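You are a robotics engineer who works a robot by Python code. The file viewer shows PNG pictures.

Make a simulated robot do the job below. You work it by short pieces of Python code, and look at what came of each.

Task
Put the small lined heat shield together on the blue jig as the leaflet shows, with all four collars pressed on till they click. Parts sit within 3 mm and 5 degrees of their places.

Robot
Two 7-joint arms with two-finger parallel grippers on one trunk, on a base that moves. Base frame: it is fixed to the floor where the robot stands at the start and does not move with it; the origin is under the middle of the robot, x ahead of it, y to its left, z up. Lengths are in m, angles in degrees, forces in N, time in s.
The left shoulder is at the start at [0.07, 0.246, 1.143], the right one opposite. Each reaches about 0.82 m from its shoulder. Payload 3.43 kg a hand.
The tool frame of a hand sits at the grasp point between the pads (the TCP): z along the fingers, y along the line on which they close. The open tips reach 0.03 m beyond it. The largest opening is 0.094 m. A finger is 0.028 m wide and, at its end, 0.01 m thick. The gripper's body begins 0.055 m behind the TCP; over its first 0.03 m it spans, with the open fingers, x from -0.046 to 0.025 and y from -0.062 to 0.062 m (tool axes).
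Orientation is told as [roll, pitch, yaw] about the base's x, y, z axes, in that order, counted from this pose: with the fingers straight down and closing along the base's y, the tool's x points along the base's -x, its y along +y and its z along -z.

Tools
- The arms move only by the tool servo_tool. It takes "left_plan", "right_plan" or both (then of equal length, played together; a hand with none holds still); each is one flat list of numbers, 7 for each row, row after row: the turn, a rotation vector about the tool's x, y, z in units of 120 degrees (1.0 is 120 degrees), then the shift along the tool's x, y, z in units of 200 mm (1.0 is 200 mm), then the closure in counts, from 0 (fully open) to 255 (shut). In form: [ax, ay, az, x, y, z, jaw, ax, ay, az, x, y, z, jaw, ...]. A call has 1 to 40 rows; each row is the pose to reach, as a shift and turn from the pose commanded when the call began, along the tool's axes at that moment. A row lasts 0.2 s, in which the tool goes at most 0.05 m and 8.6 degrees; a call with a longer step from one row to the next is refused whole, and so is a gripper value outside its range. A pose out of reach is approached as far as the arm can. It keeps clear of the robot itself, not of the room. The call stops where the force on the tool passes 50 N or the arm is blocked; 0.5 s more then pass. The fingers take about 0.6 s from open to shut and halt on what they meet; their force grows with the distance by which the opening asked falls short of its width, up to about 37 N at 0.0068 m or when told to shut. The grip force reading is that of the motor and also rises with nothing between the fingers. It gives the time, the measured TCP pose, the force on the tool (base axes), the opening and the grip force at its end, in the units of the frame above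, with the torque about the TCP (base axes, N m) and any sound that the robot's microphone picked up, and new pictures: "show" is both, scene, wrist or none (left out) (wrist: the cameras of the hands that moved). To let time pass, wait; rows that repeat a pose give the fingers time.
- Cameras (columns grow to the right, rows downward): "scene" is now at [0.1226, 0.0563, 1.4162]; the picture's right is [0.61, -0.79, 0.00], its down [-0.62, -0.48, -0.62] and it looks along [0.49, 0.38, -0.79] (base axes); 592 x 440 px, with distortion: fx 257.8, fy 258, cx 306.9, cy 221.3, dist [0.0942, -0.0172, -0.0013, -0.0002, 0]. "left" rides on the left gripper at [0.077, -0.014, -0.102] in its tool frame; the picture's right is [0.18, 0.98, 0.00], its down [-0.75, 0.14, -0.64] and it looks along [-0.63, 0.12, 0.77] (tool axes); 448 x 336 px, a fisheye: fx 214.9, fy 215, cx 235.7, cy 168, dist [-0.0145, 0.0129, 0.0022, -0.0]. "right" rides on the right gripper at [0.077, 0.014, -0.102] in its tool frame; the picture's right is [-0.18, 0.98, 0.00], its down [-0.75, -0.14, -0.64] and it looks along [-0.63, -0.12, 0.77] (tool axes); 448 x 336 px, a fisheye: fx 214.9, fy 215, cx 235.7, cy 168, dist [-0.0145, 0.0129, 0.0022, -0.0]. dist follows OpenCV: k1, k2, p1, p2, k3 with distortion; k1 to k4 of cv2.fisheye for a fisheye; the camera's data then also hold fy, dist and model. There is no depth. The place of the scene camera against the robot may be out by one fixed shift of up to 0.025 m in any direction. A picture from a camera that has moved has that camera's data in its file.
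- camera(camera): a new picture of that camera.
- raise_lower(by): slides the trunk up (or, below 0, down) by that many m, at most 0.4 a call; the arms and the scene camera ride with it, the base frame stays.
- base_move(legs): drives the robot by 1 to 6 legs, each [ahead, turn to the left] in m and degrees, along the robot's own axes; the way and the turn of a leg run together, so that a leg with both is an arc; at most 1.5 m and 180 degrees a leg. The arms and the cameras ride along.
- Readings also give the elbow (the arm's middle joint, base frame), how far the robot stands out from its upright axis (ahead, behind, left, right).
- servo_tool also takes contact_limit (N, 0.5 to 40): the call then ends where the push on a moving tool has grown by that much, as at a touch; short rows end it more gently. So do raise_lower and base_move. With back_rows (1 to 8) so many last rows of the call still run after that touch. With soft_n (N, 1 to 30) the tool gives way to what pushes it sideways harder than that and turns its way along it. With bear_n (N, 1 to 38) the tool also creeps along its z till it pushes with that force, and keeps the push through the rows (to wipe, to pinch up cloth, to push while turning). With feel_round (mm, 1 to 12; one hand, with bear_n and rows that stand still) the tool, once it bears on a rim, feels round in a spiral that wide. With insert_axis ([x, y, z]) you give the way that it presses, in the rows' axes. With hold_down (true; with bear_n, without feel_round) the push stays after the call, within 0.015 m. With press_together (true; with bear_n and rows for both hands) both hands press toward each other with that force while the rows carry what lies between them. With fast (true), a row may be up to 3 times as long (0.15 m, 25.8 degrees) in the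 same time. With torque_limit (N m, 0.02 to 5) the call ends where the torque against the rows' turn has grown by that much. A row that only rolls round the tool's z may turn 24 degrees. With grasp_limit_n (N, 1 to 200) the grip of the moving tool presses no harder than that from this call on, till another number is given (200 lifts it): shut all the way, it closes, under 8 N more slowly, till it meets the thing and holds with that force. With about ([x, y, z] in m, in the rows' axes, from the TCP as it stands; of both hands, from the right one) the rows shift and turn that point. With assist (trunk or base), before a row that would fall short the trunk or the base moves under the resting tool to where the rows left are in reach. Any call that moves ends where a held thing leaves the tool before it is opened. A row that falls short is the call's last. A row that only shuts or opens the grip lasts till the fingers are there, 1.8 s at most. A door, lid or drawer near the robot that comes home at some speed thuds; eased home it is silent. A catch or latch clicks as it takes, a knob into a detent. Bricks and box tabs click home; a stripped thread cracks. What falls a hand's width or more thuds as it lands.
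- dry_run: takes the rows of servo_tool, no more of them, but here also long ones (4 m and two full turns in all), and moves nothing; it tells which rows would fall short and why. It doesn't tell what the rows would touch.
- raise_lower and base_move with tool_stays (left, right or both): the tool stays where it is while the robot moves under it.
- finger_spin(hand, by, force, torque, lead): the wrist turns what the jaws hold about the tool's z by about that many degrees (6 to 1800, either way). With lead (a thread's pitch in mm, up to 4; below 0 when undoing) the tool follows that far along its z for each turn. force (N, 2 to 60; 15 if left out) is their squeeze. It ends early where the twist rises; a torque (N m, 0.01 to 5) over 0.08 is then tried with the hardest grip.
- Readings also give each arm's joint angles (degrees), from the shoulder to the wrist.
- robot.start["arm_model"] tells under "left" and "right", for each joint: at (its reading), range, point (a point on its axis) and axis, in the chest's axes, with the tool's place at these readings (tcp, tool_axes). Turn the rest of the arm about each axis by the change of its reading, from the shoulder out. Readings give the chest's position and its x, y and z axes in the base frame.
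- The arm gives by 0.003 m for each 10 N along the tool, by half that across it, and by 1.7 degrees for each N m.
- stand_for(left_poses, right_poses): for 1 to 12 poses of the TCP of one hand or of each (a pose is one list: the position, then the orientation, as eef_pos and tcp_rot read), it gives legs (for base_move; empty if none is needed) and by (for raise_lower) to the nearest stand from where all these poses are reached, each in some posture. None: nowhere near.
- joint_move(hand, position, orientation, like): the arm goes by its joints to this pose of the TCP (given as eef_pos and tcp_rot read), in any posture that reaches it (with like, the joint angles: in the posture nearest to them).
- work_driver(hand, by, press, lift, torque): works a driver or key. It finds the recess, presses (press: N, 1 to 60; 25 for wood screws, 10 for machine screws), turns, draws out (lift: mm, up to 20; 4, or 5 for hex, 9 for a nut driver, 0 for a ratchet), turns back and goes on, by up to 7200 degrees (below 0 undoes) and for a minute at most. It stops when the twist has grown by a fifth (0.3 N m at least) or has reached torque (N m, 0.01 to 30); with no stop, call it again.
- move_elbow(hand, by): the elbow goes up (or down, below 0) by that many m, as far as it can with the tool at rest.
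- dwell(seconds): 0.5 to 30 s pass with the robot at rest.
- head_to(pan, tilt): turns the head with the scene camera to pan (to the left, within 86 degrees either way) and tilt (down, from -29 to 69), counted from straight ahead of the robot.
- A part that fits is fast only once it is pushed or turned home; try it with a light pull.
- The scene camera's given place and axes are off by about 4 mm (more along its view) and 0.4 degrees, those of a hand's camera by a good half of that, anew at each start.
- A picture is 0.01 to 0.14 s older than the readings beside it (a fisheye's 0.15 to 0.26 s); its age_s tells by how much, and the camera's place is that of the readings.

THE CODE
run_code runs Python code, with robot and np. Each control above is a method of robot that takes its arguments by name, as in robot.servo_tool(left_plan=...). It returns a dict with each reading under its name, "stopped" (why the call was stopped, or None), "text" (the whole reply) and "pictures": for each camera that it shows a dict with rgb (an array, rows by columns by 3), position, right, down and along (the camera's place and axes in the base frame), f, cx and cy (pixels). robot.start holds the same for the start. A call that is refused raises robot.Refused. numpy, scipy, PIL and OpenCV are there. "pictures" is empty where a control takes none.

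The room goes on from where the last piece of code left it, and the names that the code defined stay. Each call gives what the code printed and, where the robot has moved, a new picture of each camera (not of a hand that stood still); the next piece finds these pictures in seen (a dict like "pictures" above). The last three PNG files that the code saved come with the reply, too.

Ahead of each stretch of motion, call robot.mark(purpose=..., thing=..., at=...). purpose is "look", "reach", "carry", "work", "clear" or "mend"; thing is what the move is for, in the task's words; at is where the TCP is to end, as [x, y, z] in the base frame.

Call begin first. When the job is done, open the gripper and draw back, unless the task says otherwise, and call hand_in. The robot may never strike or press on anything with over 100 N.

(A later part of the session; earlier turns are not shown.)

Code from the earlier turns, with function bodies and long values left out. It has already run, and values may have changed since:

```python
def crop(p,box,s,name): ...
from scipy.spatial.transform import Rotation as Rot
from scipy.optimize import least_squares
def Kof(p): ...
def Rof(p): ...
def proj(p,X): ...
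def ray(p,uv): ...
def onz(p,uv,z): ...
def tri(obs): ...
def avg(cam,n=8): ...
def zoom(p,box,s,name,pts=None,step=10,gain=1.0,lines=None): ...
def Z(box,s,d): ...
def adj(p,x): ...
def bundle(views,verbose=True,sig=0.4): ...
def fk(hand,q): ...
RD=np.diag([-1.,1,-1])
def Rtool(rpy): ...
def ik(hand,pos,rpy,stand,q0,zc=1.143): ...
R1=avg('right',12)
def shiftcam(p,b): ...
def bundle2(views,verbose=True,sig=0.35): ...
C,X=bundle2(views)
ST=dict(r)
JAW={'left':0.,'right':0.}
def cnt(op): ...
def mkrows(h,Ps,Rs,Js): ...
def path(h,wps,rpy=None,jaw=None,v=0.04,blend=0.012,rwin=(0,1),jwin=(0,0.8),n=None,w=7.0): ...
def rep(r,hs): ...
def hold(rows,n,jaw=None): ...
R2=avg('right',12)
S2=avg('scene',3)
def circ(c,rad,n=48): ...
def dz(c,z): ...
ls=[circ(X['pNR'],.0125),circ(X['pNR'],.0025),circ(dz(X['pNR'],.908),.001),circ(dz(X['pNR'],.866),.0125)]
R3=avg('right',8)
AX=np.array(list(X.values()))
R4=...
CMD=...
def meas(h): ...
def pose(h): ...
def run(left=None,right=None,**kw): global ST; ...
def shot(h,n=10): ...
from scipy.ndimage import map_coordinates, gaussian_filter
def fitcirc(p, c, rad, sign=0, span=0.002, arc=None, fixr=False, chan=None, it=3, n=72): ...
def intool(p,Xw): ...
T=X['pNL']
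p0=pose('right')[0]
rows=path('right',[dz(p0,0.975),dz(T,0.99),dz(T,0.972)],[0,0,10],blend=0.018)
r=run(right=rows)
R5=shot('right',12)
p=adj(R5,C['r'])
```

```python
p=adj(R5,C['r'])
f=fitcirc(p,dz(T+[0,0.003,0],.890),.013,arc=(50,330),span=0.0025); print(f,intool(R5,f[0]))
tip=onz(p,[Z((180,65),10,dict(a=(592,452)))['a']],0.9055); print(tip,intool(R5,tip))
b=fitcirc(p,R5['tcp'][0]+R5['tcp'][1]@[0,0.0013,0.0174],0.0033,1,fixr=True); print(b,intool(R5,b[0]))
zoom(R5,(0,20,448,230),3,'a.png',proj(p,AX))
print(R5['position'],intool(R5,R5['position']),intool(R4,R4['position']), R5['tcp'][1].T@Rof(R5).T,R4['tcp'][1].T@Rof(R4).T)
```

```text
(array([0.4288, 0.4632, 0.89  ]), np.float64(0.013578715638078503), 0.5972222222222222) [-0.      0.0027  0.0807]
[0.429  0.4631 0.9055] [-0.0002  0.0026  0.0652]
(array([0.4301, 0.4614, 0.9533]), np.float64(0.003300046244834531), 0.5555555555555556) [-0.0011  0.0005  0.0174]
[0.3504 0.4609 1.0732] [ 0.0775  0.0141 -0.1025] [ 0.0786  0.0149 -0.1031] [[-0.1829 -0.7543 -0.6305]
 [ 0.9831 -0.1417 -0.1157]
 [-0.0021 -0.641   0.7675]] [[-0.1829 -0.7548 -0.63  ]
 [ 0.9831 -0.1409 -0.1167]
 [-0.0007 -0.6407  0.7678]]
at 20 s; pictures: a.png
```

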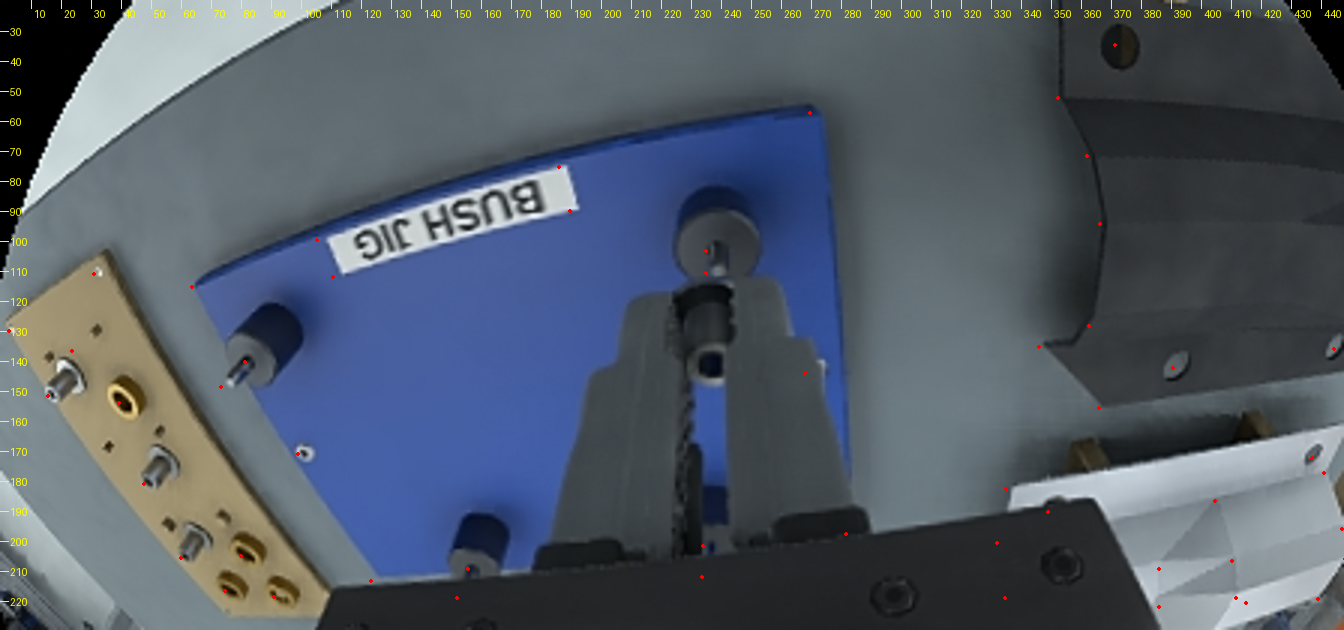

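```python
HE={}
def sethe(h,p):
    q=adj(p,C[h[0]]); HE[h]=(intool(p,q['position']),p['tcp'][1].T@Rof(q).T)
sethe('right',R5)
def hc(p,h='right'):
    q=dict(p); t,R=p['tcp']; q['position']=t+R@HE[h][0]; q['right'],q['down'],q['along']=(R@HE[h][1]).T; return q
def pnp(p,o,rot=0.002,XX=None):
    XX=XX or X; ks=list(o)
    def cam(x):
        q=dict(p); q['position']=p['position']+x[:3]; q['right'],q['down'],q['along']=Rof(p)@Rot.from_rotvec(x[3:]).as_matrix().T; return q
    s=least_squares(lambda x:np.r_[((proj(cam(x),[XX[k] for k in ks])-[o[k] for k in ks])/.4).ravel(),x[3:]/rot],np.zeros(6),loss='soft_l1',x_scale=1e-3)
    return s.x,(s.fun[:-3]*.4).round(1)
oR5=Z((0,20),3,dict(lbNL=(568,165),lbFL=(579,208),lbNR=(327,237),lbFR=(341,273),sR=(305,453),pNR=(251,360),pFR=(474,567),jNL=(820,112),LhNR=(1120,46),LhFR=(1177,365),tNL=(98,272),c1=(123,402)))
oR5['pNL']=proj(p,f[0])[0]
print(pnp(hc(R5),oR5)); print(pnp(hc(R5),oR5,0.02))
for q in (R1,):
    for k in ('pNL','pNR','pFL','pFR'): print(k,fitcirc(adj(q,C['r']),dz(X[k],.890),.0132))
for q in (R2,R3): print(fitcirc(hc(q),dz(X['pNR'],.890),.0132))
```

```text
(array([ 0.0003, -0.0034,  0.0014,  0.0011,  0.0001, -0.0008]), array([ 0.3,  0. ,  0.5,  0.2, -0.7,  0.2, -0.1,  0.7, -0.3, -0.2,  0.3, -0.2,  0.2,  0.1, -0.3, -0.1,  0.2, -0. , -0.1,  0.2,  0.1, -0.1, -0. , -0.2, -0.2,
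       -0.3]))
(array([ 0.0003, -0.0036,  0.0015,  0.0017,  0.0003, -0.0009]), array([ 0.3,  0. ,  0.5,  0.2, -0.7,  0.2, -0.1,  0.7, -0.3, -0.1,  0.3, -0.2,  0.2,  0.1, -0.2, -0.1,  0.2, -0.1, -0.1,  0.1,  0.1, -0.1, -0. , -0.1, -0.2,
       -0.3]))
pNL (array([0.4299, 0.4611, 0.89  ]), np.float64(0.013081575911973713), 0.7222222222222222)
pNR (array([0.4616, 0.2741, 0.89  ]), np.float64(0.012100624894089779), 0.4583333333333333)
pFL (array([0.5627, 0.4583, 0.89  ]), np.float64(0.013475534259086661), 0.5277777777777778)
pFR (array([0.5835, 0.3453, 0.89  ]), np.float64(0.012957617714438758), 0.3055555555555556)
(array([0.4624, 0.2726, 0.89  ]), np.float64(0.013396725936933486), 0.5277777777777778)
(array([0.4618, 0.2725, 0.89  ]), np.float64(0.013427322478313916), 0.6666666666666666)
at 20 s; pictures: none, as the robot has not moved
```

```python
tg=np.array([0.4279,0.4624,0.948])
r=run(right=path('right',[tg-[0.0003,0.0004,0]],[0,0,10],v=0.015))
e=tg-meas('right')[0]; print('err',e)
c=pose('right')[0]+[e[0],e[1],0]
r=run(right=path('right',[dz(c,0.944),dz(c,0.925)],v=0.004,blend=0),contact_limit=4)
R6=shot('right'); p=hc(R6)
zoom(R6,(180,75,290,165),10,'a.png',gain=1.4)
S3=avg('scene',3); zoom(S3,(235,225,305,285),12,'b.png',gain=1.3)
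```

```text
t 20.8 stopped: None
  right [0.4277, 0.4623, 0.9483] [-0.1, 0.0, 10.3] F [-0.1, 0.2, -0.1] T [0.02, 0.01, -0.03] open 0.0124 grip 37.5 q [103.9, 2.4, 77.2, 94.5, 75.8, 92.1, -115.6]
  > right joints allow a turn about the tool's z of: [340.0, -50.0]
  cmd right [0.4276 0.462  0.948 ] [ 0.  0. 10.]
err [ 0.0002  0.0001 -0.0003]
t 22.1 stopped: stopped in row 4 (right hand): the force on the tool changed by as much as was asked; the commanded pose now lies on the row's line, as far along as the tool got
  right [0.4278, 0.463, 0.9431] [-0.1, 0.0, 10.3] F [-0.2, 0.8, 0.0] T [-0.01, -0.01, -0.01] open 0.0124 grip 37.1 q [103.5, 2.2, 76.9, 94.3, 75.6, 91.6, -115.5]
  > right joints allow a turn about the tool's z of: [340.0, -50.0]
  > stopped in row 4 (right hand): the force on the tool changed by as much as was asked; the commanded pose now lies on the row's line, as far along as the tool got
  cmd right [0.4278 0.463  0.9431] [-0.1  0.  10.3]
at 22 s; pictures: scene, right, a.png, b.png
```

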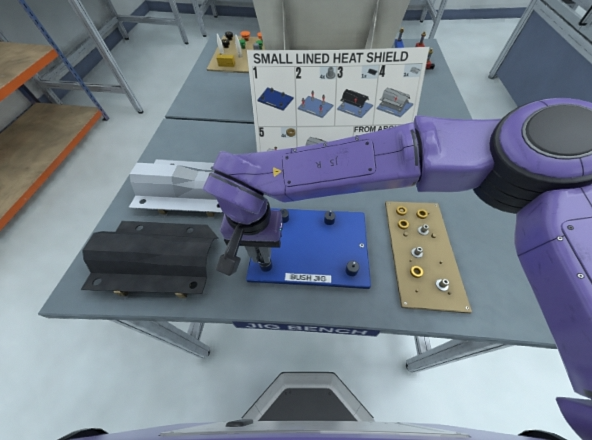

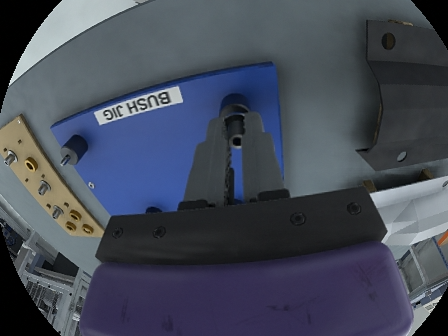

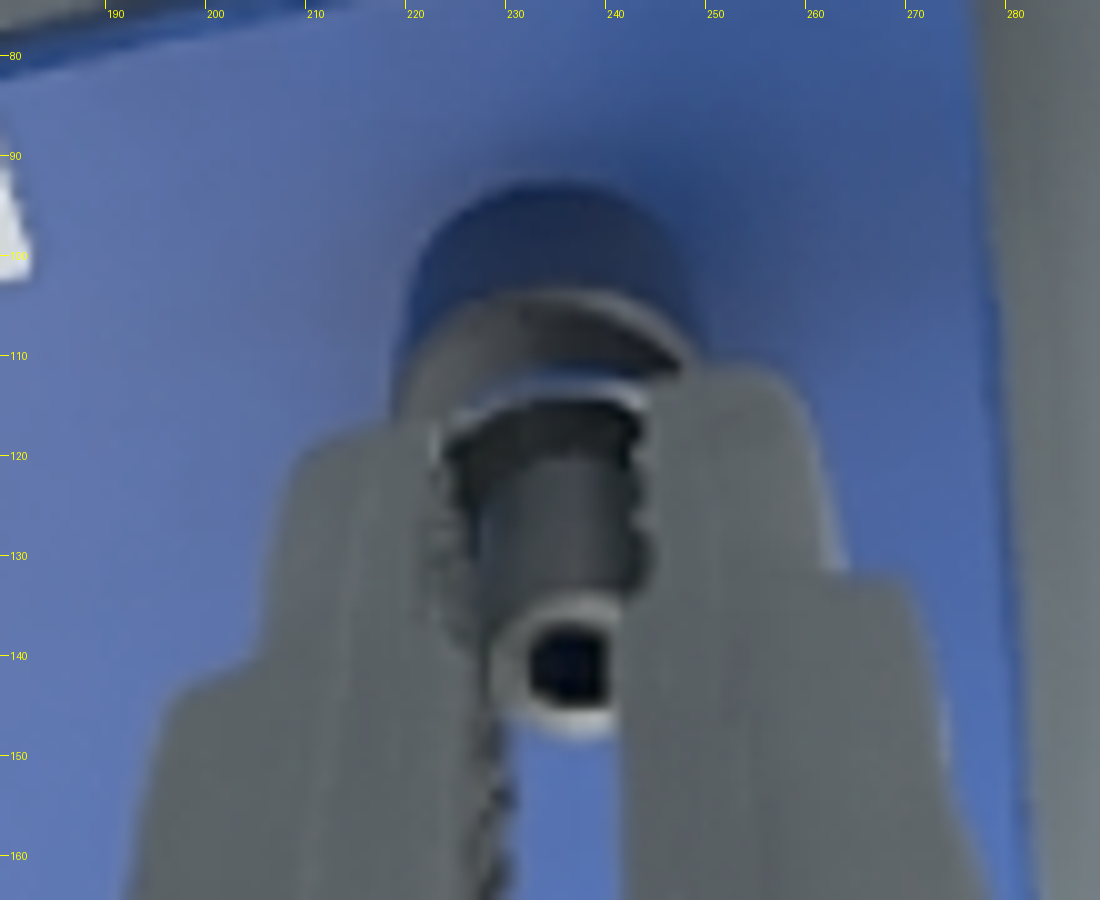

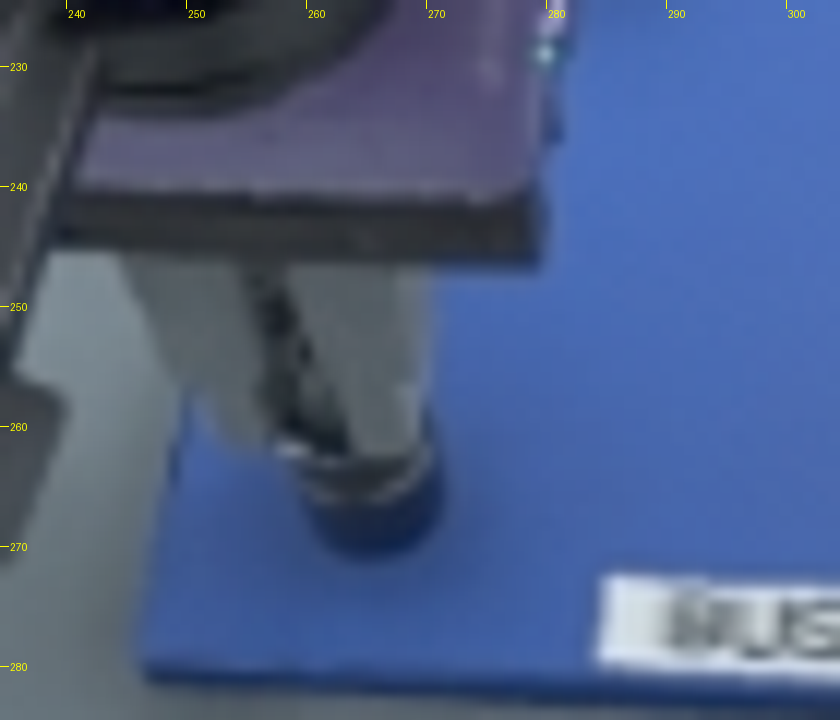

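```python
p=hc(R6)
f1=fitcirc(p,[0.4289,0.4631,.890],.0135,arc=(100,270),span=0.002,fixr=True,chan=[1,0,-1],sign=-1); print(f1,intool(R6,f1[0]))
f2=fitcirc(p,[0.4289,0.4631,.866],.0135,arc=(110,270),span=0.002,fixr=True,sign=1); print(f2,intool(R6,f2[0]))
p5=hc(R5)
f3=fitcirc(p5,[0.4289,0.4631,.890],.0135,arc=(60,330),span=0.002,chan=[1,0,-1],sign=-1); print(f3,intool(R5,f3[0]))
f4=fitcirc(p5,[0.4289,0.4631,.866],.0135,arc=(110,270),span=0.002,fixr=True,sign=1); print(f4,intool(R5,f4[0]))
def tw(p,v): return p['tcp'][0]+p['tcp'][1]@np.array(v)
bt=np.array([-0.0011,0.0005,0.0174])
ls=[circ(f1[0],.0135),circ(f2[0],.0135),circ(tw(R6,bt),.0033),circ(tw(R6,bt),.0058),circ(tw(R6,bt+[0,0,.017]),.0122),circ(tw(R6,bt+[0,0,.017]),.0068),circ(tw(R6,bt+[0,0,.0195]),.0122)]
zoom(R6,(205,85,265,155),14,'a.png',gain=1.4,lines=[proj(p,l) for l in ls])
p3=hc(R3); b3=fitcirc(p3,X['bA'],0.0033,1); print(b3,intool(R3,b3[0])); bt3=intool(R3,b3[0])
ls=[circ(tw(R3,bt3),.0033),circ(tw(R3,bt3),.0058),circ(tw(R3,bt3+[0,0,.017]),.0122),circ(tw(R3,bt3+[0,0,.017]),.0068),circ(tw(R3,bt3+[0,0,.0195]),.0122)]
zoom(R3,(205,85,265,155),14,'b.png',gain=1.4,lines=[proj(p3,l) for l in ls])
print(intool(R6,R6['position']))
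```

```text
(array([0.4297, 0.4623, 0.89  ]), np.float64(0.013500085318944971), 0.7916666666666666) [-0.0017 -0.001   0.0531]
(array([0.4298, 0.4623, 0.866 ]), np.float64(0.013499945527687303), 0.8611111111111112) [-0.0019 -0.0009  0.0771]
(array([0.4285, 0.4633, 0.89  ]), np.float64(0.013243305117632003), 0.9444444444444444) [0.0002 0.0029 0.0807]
(array([0.4292, 0.4636, 0.866 ]), np.float64(0.013499921634748953), 0.8055555555555556) [-0.0005  0.0031  0.1047]
(array([0.4518, 0.1349, 0.8786]), np.float64(0.0033470612301121083), 1.0) [-0.0002 -0.0011  0.0173]
[ 0.0772  0.0143 -0.1027]
at 22 s; pictures: a.png, b.png
```

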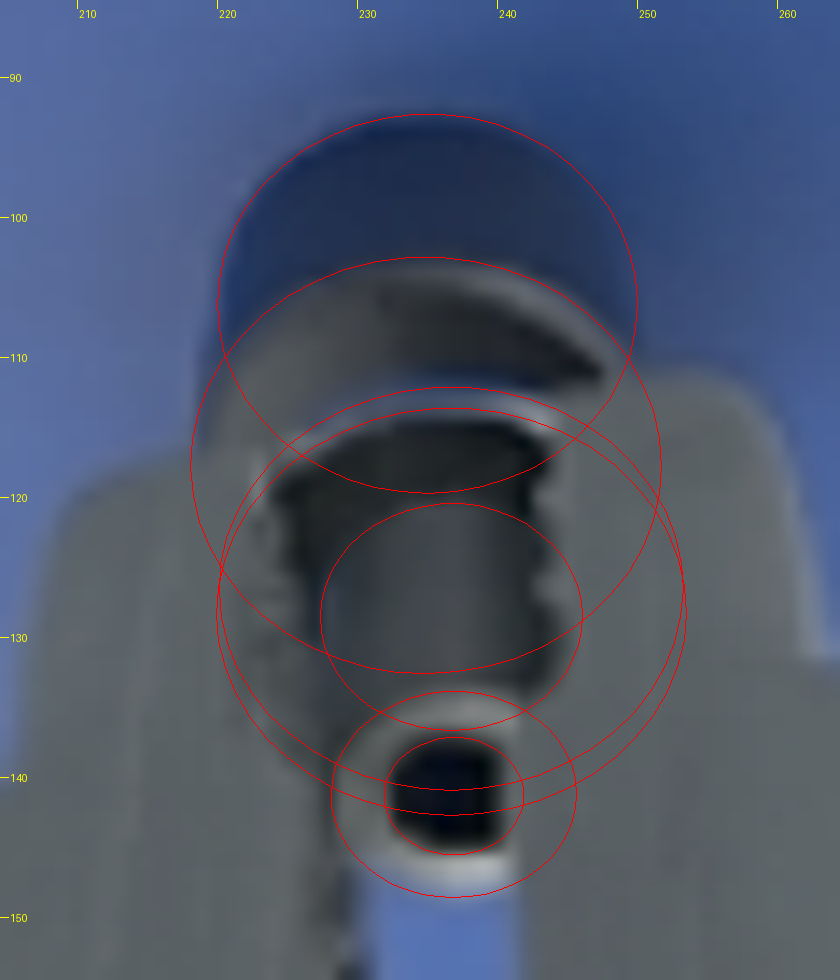

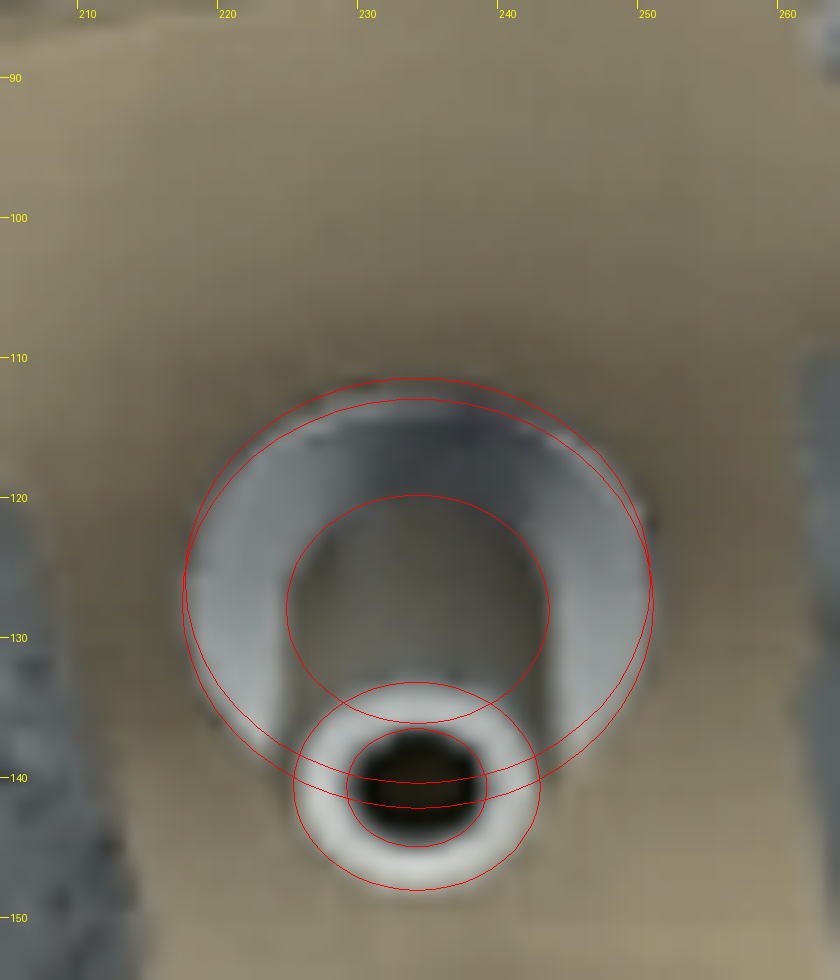

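```python
p0,Rc=pose('right'); c=p0+Rc@[-0.0006,-0.0014,0]
r=run(right=path('right',[dz(c,0.9432),dz(c,0.925)],v=0.003,blend=0),contact_limit=6)
R7=shot('right'); p=hc(R7)
zoom(R7,(205,85,265,155),12,'a.png',gain=1.4)
```

```text
t 24.6 stopped: stopped in row 9 (right hand): the force on the tool changed by as much as was asked; the commanded pose now lies on the row's line, as far along as the tool got
  right [0.4287, 0.4602, 0.9292] [0.0, 0.0, 9.7] F [0.2, -0.2, 1.1] T [-0.04, -0.02, 0.0] open 0.0124 grip 37.5 q [102.1, 2.2, 75.8, 94.3, 74.8, 90.2, -114.3]
  > right joints allow a turn about the tool's z of: [340.0, -50.0]
  > stopped in row 9 (right hand): the force on the tool changed by as much as was asked; the commanded pose now lies on the row's line, as far along as the tool got
  cmd right [0.4287 0.4602 0.9292] [0.  0.  9.7]
at 25 s; pictures: scene, right, a.png
```

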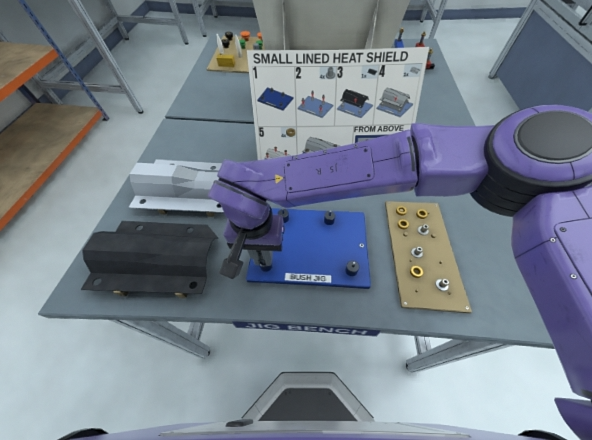

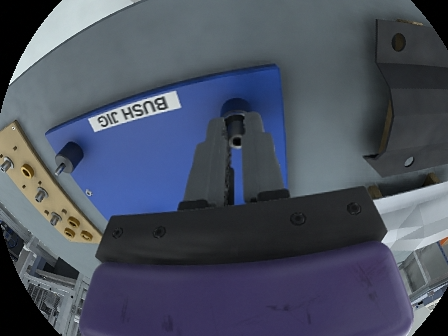

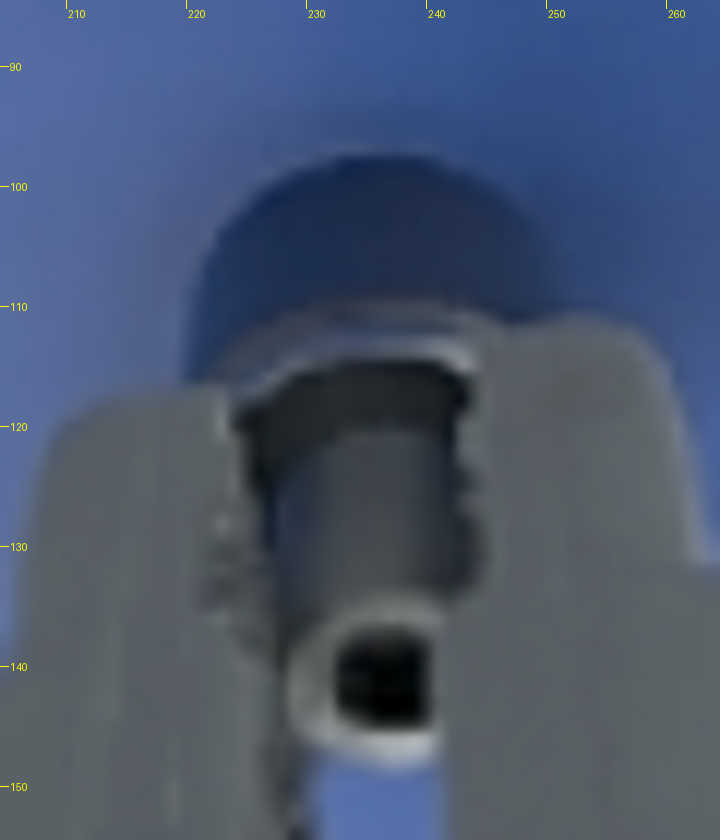

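```python
OPB=cnt(0.034)
p0=pose('right')[0]
robot.mark(purpose="clear",thing="first bush",at=[float(p0[0]),float(p0[1]),0.975])
r=run(right=[0,0,0,0,0,0,OPB])
G=dz(X['bB']+[0.0003,-0.0003,0],0.8965)
robot.mark(purpose="reach",thing="second bush",at=[float(v) for v in G])
r=run(right=path('right',[dz(p0,0.985),dz(G,0.975),dz(G,0.93)],[0,0,10],blend=0.016))
R8=shot('right'); p=hc(R8)
b=fitcirc(p,X['bB'],0.0033,1); print(b,intool(R8,b[0]))
zoom(R8,(170,60,310,180),6,'a.png',lines=[proj(p,circ(b[0],.0033))])
S3=avg('scene',3); zoom(S3,(240,200,380,295),8,'b.png',gain=1.3)
```

```text
t 25.1 stopped: None
  right [0.4287, 0.4605, 0.929] [0.0, 0.0, 9.7] F [0.8, -0.7, 0.1] T [0.02, 0.0, 0.0] open 0.0335 grip 0.1 q [102.1, 2.2, 75.8, 94.3, 74.7, 90.2, -114.3]
  > left_mean force: [0.22, -0.44, -0.33]
  > right_mean force: [-0.05, -0.26, 0.31]
  > right joints allow a turn about the tool's z of: [340.0, -50.0]
  cmd right [0.4287 0.4602 0.9292] [0.  0.  9.7]
t 29.0 stopped: None
  right [0.4806, 0.0835, 0.9289] [-0.1, -0.1, 10.2] F [-0.1, -0.4, 0.3] T [0.01, -0.02, 0.02] open 0.0335 grip 0.1 q [121.7, 82.6, 53.0, 137.0, 57.5, 100.3, -155.0]
  > right joints allow a turn about the tool's z of: [330.0, -20.0]
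  cmd right [0.4779 0.0838 0.93  ] [ 0.  0. 10.]
(array([0.4781, 0.0838, 0.8787]), np.float64(0.003311032533034594), 0.9444444444444444) [0.0025 0.0009 0.0502]
at 29 s; pictures: scene, right, a.png, b.png
```

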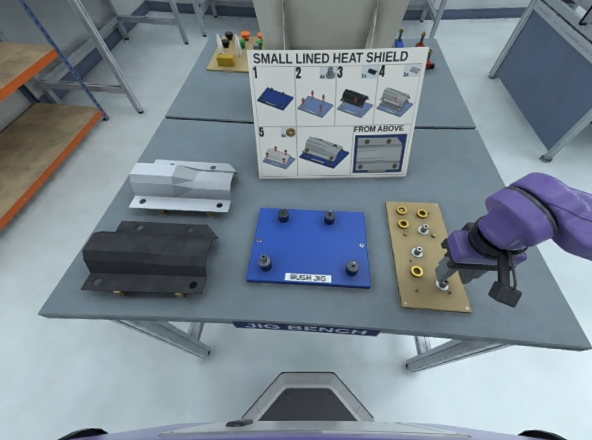

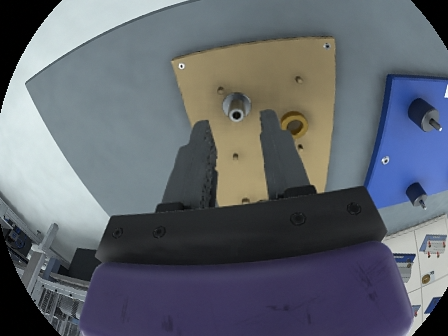

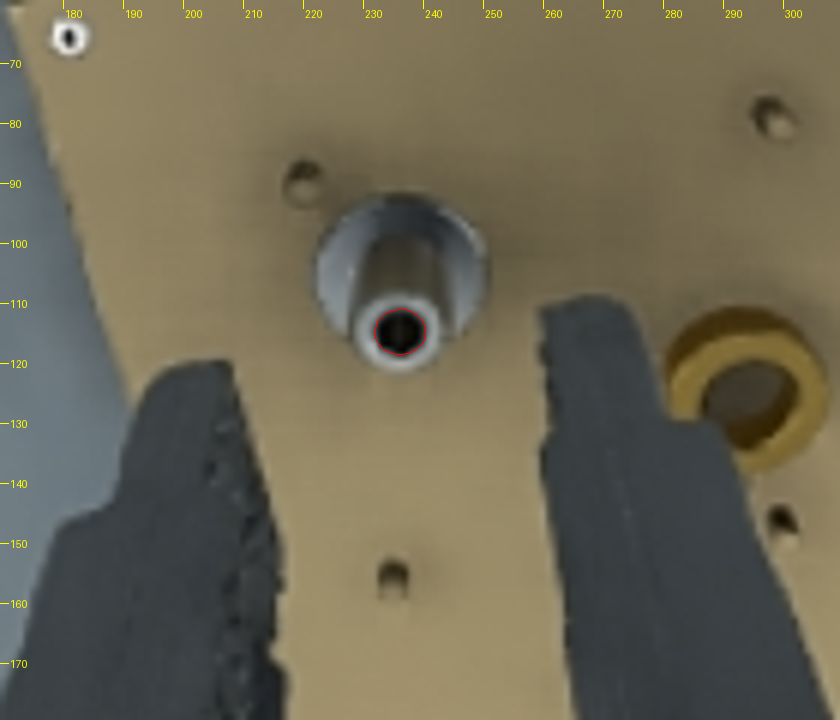

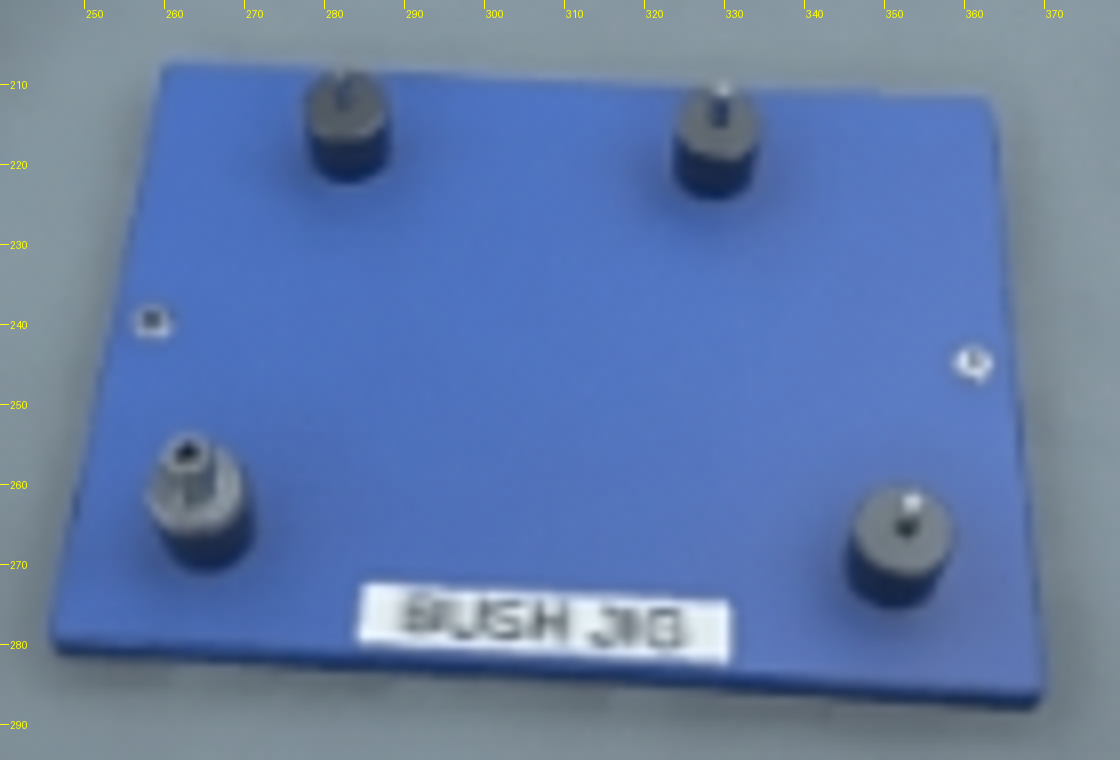

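```python
r=run(right=path('right',[G+[-0.001,0,0]],[0,0,10],v=0.015))
r=run(right=[0,0,0,0,0,0,255.])
zg=meas('right')[0][2]
def inhand(q,zt):
    p=hc(q); best=None
    for x0 in np.arange(-0.004,0.0041,0.001):
        b=fitcirc(p,tw(q,[x0,0.0005,zt]),0.0033,1,fixr=True,span=0.0012)
        if best is None or b[2]>best[2]: best=b
    return intool(q,best[0]),best[2]
def post(q,T,z=0.891):
    p=hc(q); f=fitcirc(p,dz(T,z),.01325,arc=(105,275),span=0.004,fixr=True,chan=[1,0,-1],sign=-1)
    f=fitcirc(p,f[0],.01325,arc=(95,285),span=0.002,fixr=True,chan=[1,0,-1],sign=-1)
    g=fitcirc(p,dz(f[0],z-0.0245),.01325,arc=(110,270),span=0.002,fixr=True,sign=1)
    return f,g
def look_post(T,zg):
    q=shot('right',12); p=hc(q); bt,s=inhand(q,zg-0.8787); f,g=post(q,T)
    print('bush in tool',bt,s,'\npost top',f,intool(q,f[0]),'\npost foot',g,intool(q,g[0]),'\ncam',intool(q,q['position']))
    ls=[circ(f[0],.01325),circ(g[0],.01325),circ(tw(q,bt),.0033),circ(tw(q,bt+[0,0,.017]),.0122)]
    zoom(q,(205,75,270,155),12,'a.png',gain=1.4,lines=[proj(p,l) for l in ls])
    d=f[0]-tw(q,bt+[0,0,.0195]); print('shift',d[:2]); return q,d
assert 0.011<r['right_opening']<0.0145
T=X['pNR']; p0=pose('right')[0]
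robot.mark(purpose="carry",thing="second bush",at=[float(T[0]),float(T[1]),0.928])
r=run(right=hold(path('right',[dz(p0,0.975),dz(T+[-.001,0,0],0.985),dz(T+[-.001,0,0],0.955)],[0,0,10],blend=0.016),1))
R9,d=look_post(T,zg)
```

```text
t 31.0 stopped: stopped in row 8 (right hand): the force on the tool passed its limit at 59 N (the readings are from after the stop); the commanded pose is now the measured one
  right [0.4734, 0.085, 0.8877] [0.0, -1.2, 10.3] F [-1.0, 1.9, 3.0] T [0.04, 0.11, -0.06] open 0.0335 grip 0.0 q [117.3, 82.5, 48.8, 137.7, 53.2, 92.3, -149.8]
  > right joints allow a turn about the tool's z of: [320.0, -20.0]
  > stops so far: 1, the hardest at 59 N
  > stopped in row 8 (right hand): the force on the tool passed its limit at 59 N (the readings are from after the stop); the commanded pose is now the measured one
  cmd right [0.4734 0.085  0.8877] [ 0.  -1.2 10.3]
t 31.6 stopped: None
  right [0.4752, 0.0819, 0.8875] [-0.1, -1.2, 10.3] F [-1.6, -6.3, 4.5] T [-0.08, 0.03, 0.07] open 0.0234 grip 36.9 q [117.3, 82.5, 48.8, 137.4, 53.2, 92.5, -150.2]
  > left_mean force: [-0.01, -0.16, -0.04]
  > right_mean force: [-1.71, -2.88, 4.24]
  > right joints allow a turn about the tool's z of: [320.0, -20.0]
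  > stops so far: 1, the hardest at 59 N
  cmd right [0.4734 0.085  0.8877] [ 0.  -1.2 10.3]
Traceback (most recent call last):
  File "code24", line 22, in <module>
    assert 0.011<r['right_opening']<0.0145
           ^^^^^^^^^^^^^^^^^^^^^^^^^^^^^^^
AssertionError
at 32 s; hardest force stop 59 N; pictures: scene, right
```

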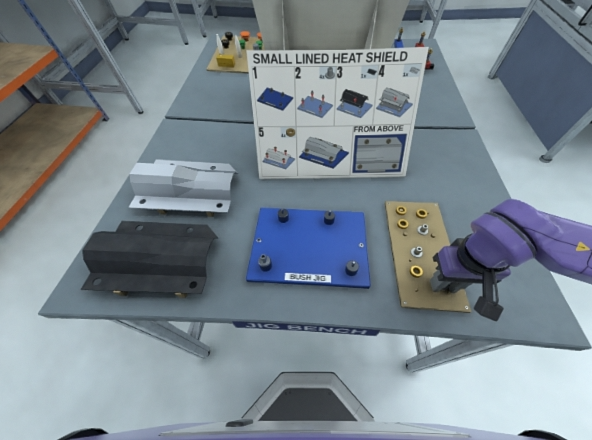

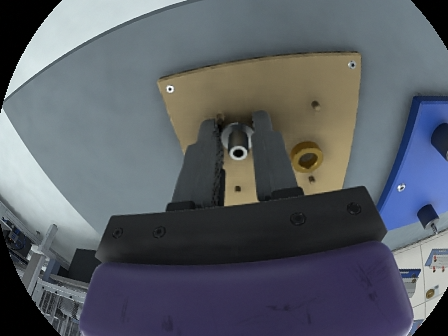

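```python
def dz(c,z): return np.array([c[0],c[1],z],float)
_path=path
def path(h,wps,*a,**k):
    for w_ in wps:
        assert len(w_)==3 and 0.28<w_[0]<0.70 and -0.15<w_[1]<0.9 and 0.885<w_[2]<1.25,w_
    return _path(h,wps,*a,**k)
q=shot('right'); p=hc(q); b=fitcirc(p,X['bB']+[-.002,-.001,0],0.0033,1,span=0.003); print(b,intool(q,b[0]))
zoom(q,(150,40,370,210),6,'a.png',proj(p,AX),lines=[proj(p,circ(b[0],.0033))])
S3=avg('scene',3); zoom(S3,(380,195,480,320),8,'b.png',proj(adj(S3,C['s']),AX))
```

```text
(array([0.4796, 0.0831, 0.8787]), np.float64(0.003274761549217827), 0.9166666666666666) [-0.0043  0.0004  0.0089]
at 32 s; pictures: a.png, b.png
```

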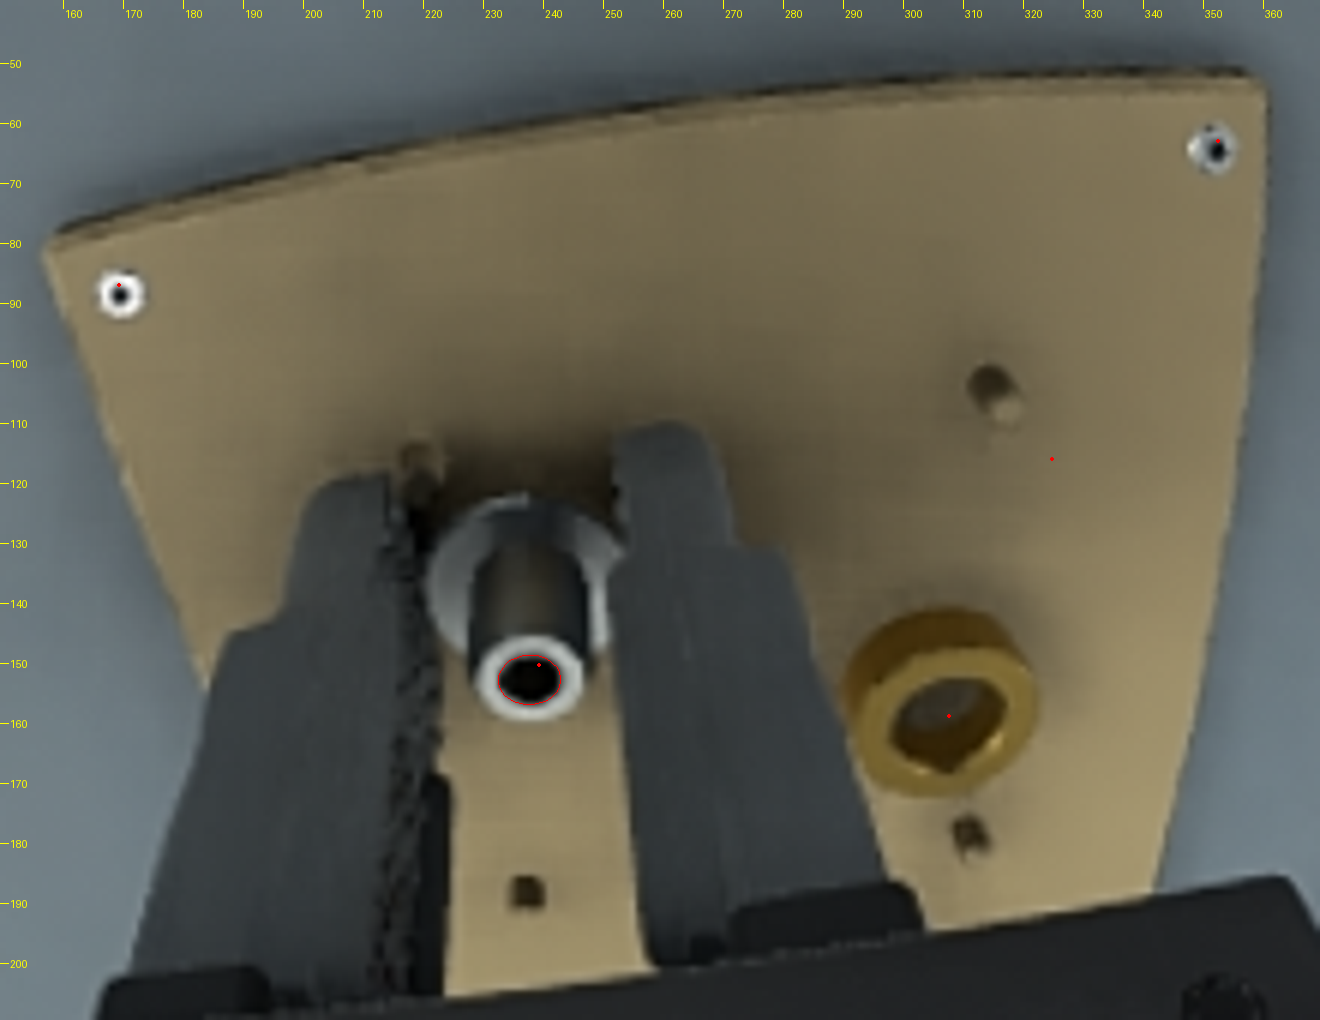

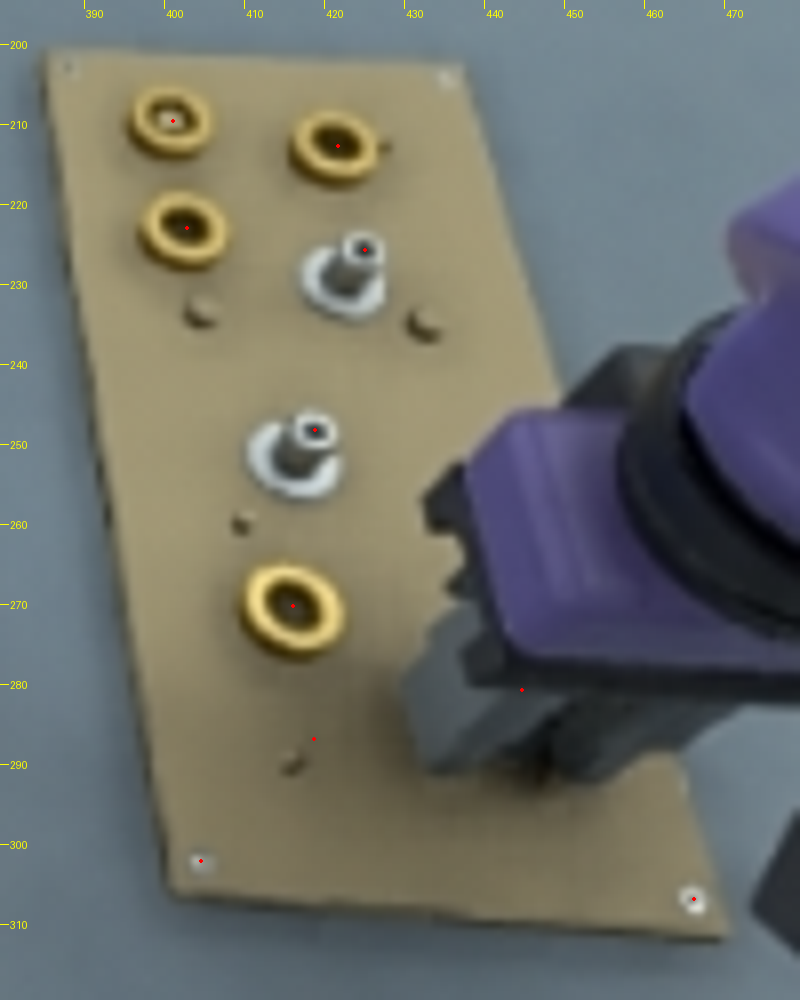

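```python
G=np.array([0.4785,0.0828,0.8965])
robot.mark(purpose="mend",thing="second bush",at=[float(v) for v in G])
r=run(right=[0,0,0,0,0,0,OPB])
r=run(right=hold(path('right',[dz(pose('right')[0],0.892),G],[0,0,10],v=0.006,blend=0.002),1))
q=shot('right'); p=hc(q); b=fitcirc(p,[0.4796,0.0831,0.8787],0.0033,1,span=0.003); print(b,intool(q,b[0]))
if not r['stopped'] and np.abs(intool(q,b[0])[:2]).max()<0.0035:
    r=run(right=[0,0,0,0,0,0,255.]); zg=meas('right')[0][2]
```

```text
t 33.0 stopped: None
  right [0.4754, 0.082, 0.8875] [-0.1, -1.1, 10.4] F [0.8, 0.7, 0.6] T [-0.02, -0.04, -0.01] open 0.0346 grip 0.4 q [117.4, 82.7, 48.7, 137.5, 53.1, 92.6, -150.3]
  > left_mean force: [-0.08, 0.31, 0.04]
  > right_mean force: [0.45, -0.32, 0.19]
  > right joints allow a turn about the tool's z of: [320.0, -20.0]
  > stops so far: 1, the hardest at 59 N
  cmd right [0.4734 0.085  0.8877] [ 0.  -1.2 10.3]
t 34.0 stopped: None
  right [0.4802, 0.081, 0.8971] [0.0, -0.1, 10.0] F [-0.8, 1.1, -0.6] T [-0.01, 0.01, 0.0] open 0.0344 grip 0.1 q [118.4, 81.9, 49.5, 136.0, 55.3, 94.3, -152.0]
  > right joints allow a turn about the tool's z of: [320.0, -20.0]
  > stops so far: 1, the hardest at 59 N
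  cmd right [0.4785 0.0828 0.8965] [ 0.  0. 10.]
(array([0.4798, 0.0835, 0.8787]), np.float64(0.003377666703234453), 0.9166666666666666) [-0.0001  0.0025  0.0184]
t 34.6 stopped: None
  right [0.4803, 0.0808, 0.897] [0.0, -0.1, 10.0] F [-0.1, 0.3, -0.4] T [0.02, 0.03, -0.04] open 0.0123 grip 37.0 q [118.5, 81.9, 49.5, 136.0, 55.3, 94.2, -152.0]
  > left_mean force: [0.02, 0.42, 0.26]
  > right_mean force: [0.04, -0.45, 0.05]
  > right joints allow a turn about the tool's z of: [320.0, -20.0]
  > stops so far: 1, the hardest at 59 N
  cmd right [0.4785 0.0828 0.8965] [ 0.  0. 10.]
at 35 s; pictures: scene, right
```

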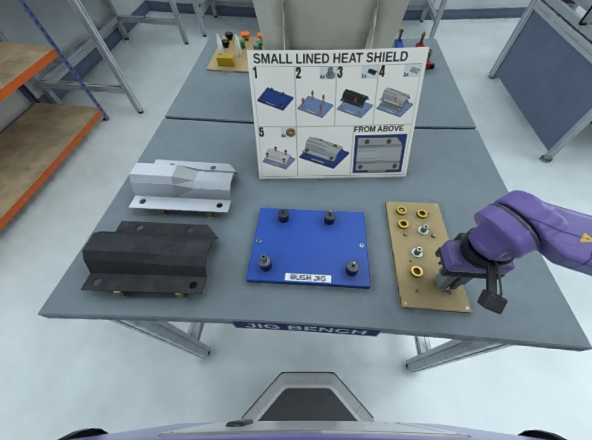

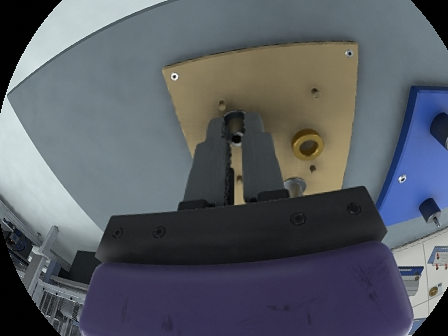

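```python
CMD['right']=meas('right')
T=X['pNR']; p0=pose('right')[0]
robot.mark(purpose="carry",thing="second bush",at=[float(T[0]),float(T[1]),0.929])
r=run(right=hold(path('right',[dz(p0,0.975),dz(T,0.985),dz(T,0.953)],[0,0,10],blend=0.016),1))
R9,d=look_post(T,zg)
```

```text
t 37.3 stopped: None
  right [0.4606, 0.2748, 0.9537] [0.0, -0.1, 10.0] F [-0.7, 0.5, 0.5] T [0.0, -0.02, 0.03] open 0.0123 grip 37.3 q [112.6, 39.2, 68.8, 124.8, 74.4, 89.6, -122.5]
  > right joints allow a turn about the tool's z of: [340.0, -50.0]
  > stops so far: 1, the hardest at 59 N
  cmd right [0.4619 0.2737 0.953 ] [ 0.  0. 10.]
bush in tool [0.0006 0.0003 0.0183] 0.7777777777777778 
post top (array([0.4609, 0.275 , 0.891 ]), np.float64(0.013250194498512382), 0.8194444444444444) [-0.0002  0.0001  0.0627] 
post foot (array([0.4615, 0.2751, 0.8665]), np.float64(0.013250001560085767), 0.8888888888888888) [-0.0008  0.0002  0.0872] 
cam [ 0.077   0.0139 -0.1005]
shift [ 0.0008 -0.0001]
at 37 s; pictures: scene, right, a.png
```

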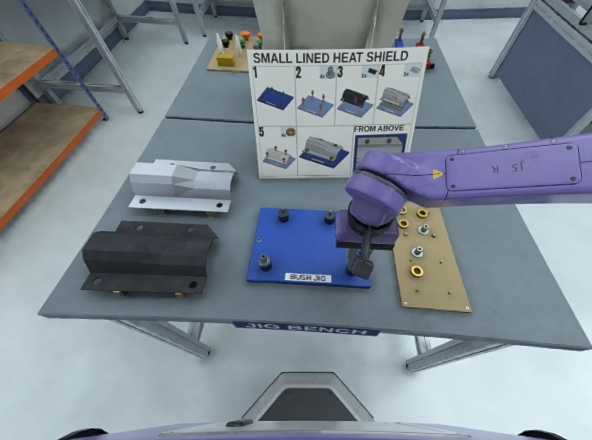

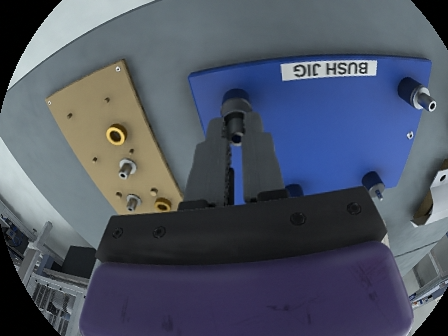

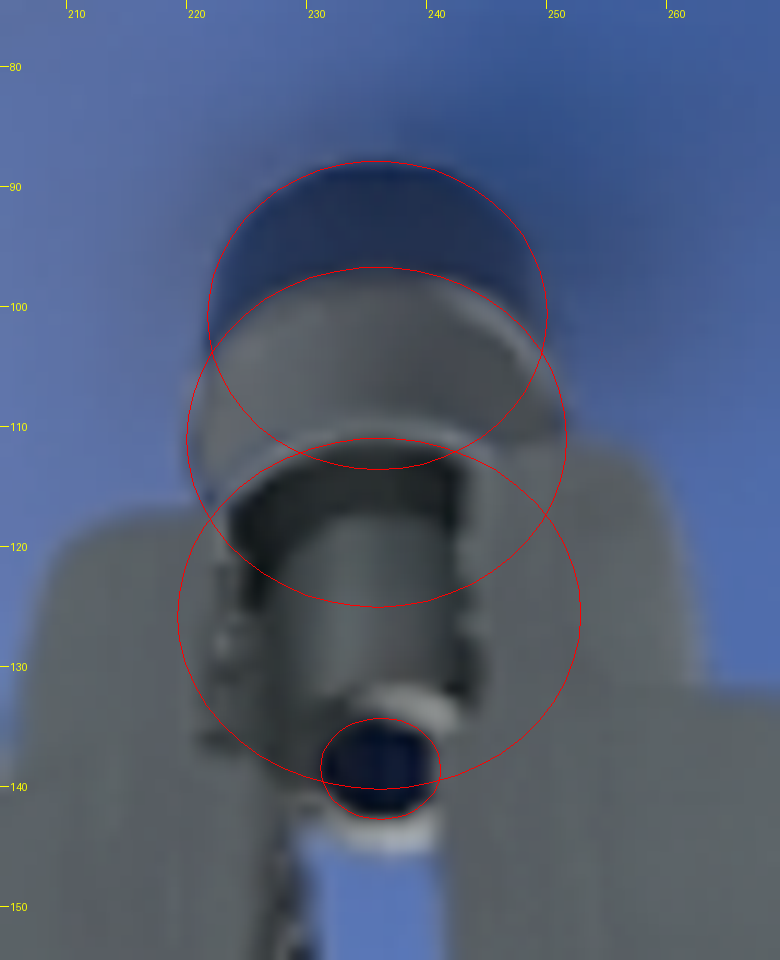

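```python
def lower_bush(d,zg):
    c=pose('right')[0]+[d[0],d[1],0]
    return run(right=path('right',[dz(c,zg+0.051),dz(c,zg+0.028)],v=0.0045,blend=0),contact_limit=6)
r=lower_bush([0.0011,-0.0003],zg)
q,d=look_post(T,zg)
```

```text
t 39.8 stopped: stopped in row 9 (right hand): the force on the tool changed by as much as was asked; the commanded pose now lies on the row's line, as far along as the tool got
  right [0.4638, 0.2745, 0.9283] [0.0, -0.1, 10.0] F [0.4, -0.1, -0.1] T [0.02, 0.03, 0.01] open 0.0123 grip 37.0 q [110.1, 38.5, 66.7, 124.1, 72.0, 86.7, -121.0]
  > right joints allow a turn about the tool's z of: [350.0, -50.0]
  > stops so far: 1, the hardest at 59 N
  > stopped in row 9 (right hand): the force on the tool changed by as much as was asked; the commanded pose now lies on the row's line, as far along as the tool got
  cmd right [0.4638 0.2745 0.9283] [ 0.  -0.1 10. ]
bush in tool [0.0006 0.0004 0.0183] 0.6111111111111112 
post top (array([0.4643, 0.2724, 0.891 ]), np.float64(0.01325001075335176), 0.20833333333333334) [-0.     -0.0021  0.0373] 
post foot (array([0.4623, 0.2747, 0.8665]), np.float64(0.01324998160176276), 0.875) [0.0016 0.0004 0.0618] 
cam [ 0.0774  0.0134 -0.1016]
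shift [ 0.0011 -0.0024]
at 40 s; pictures: scene, right, a.png
```

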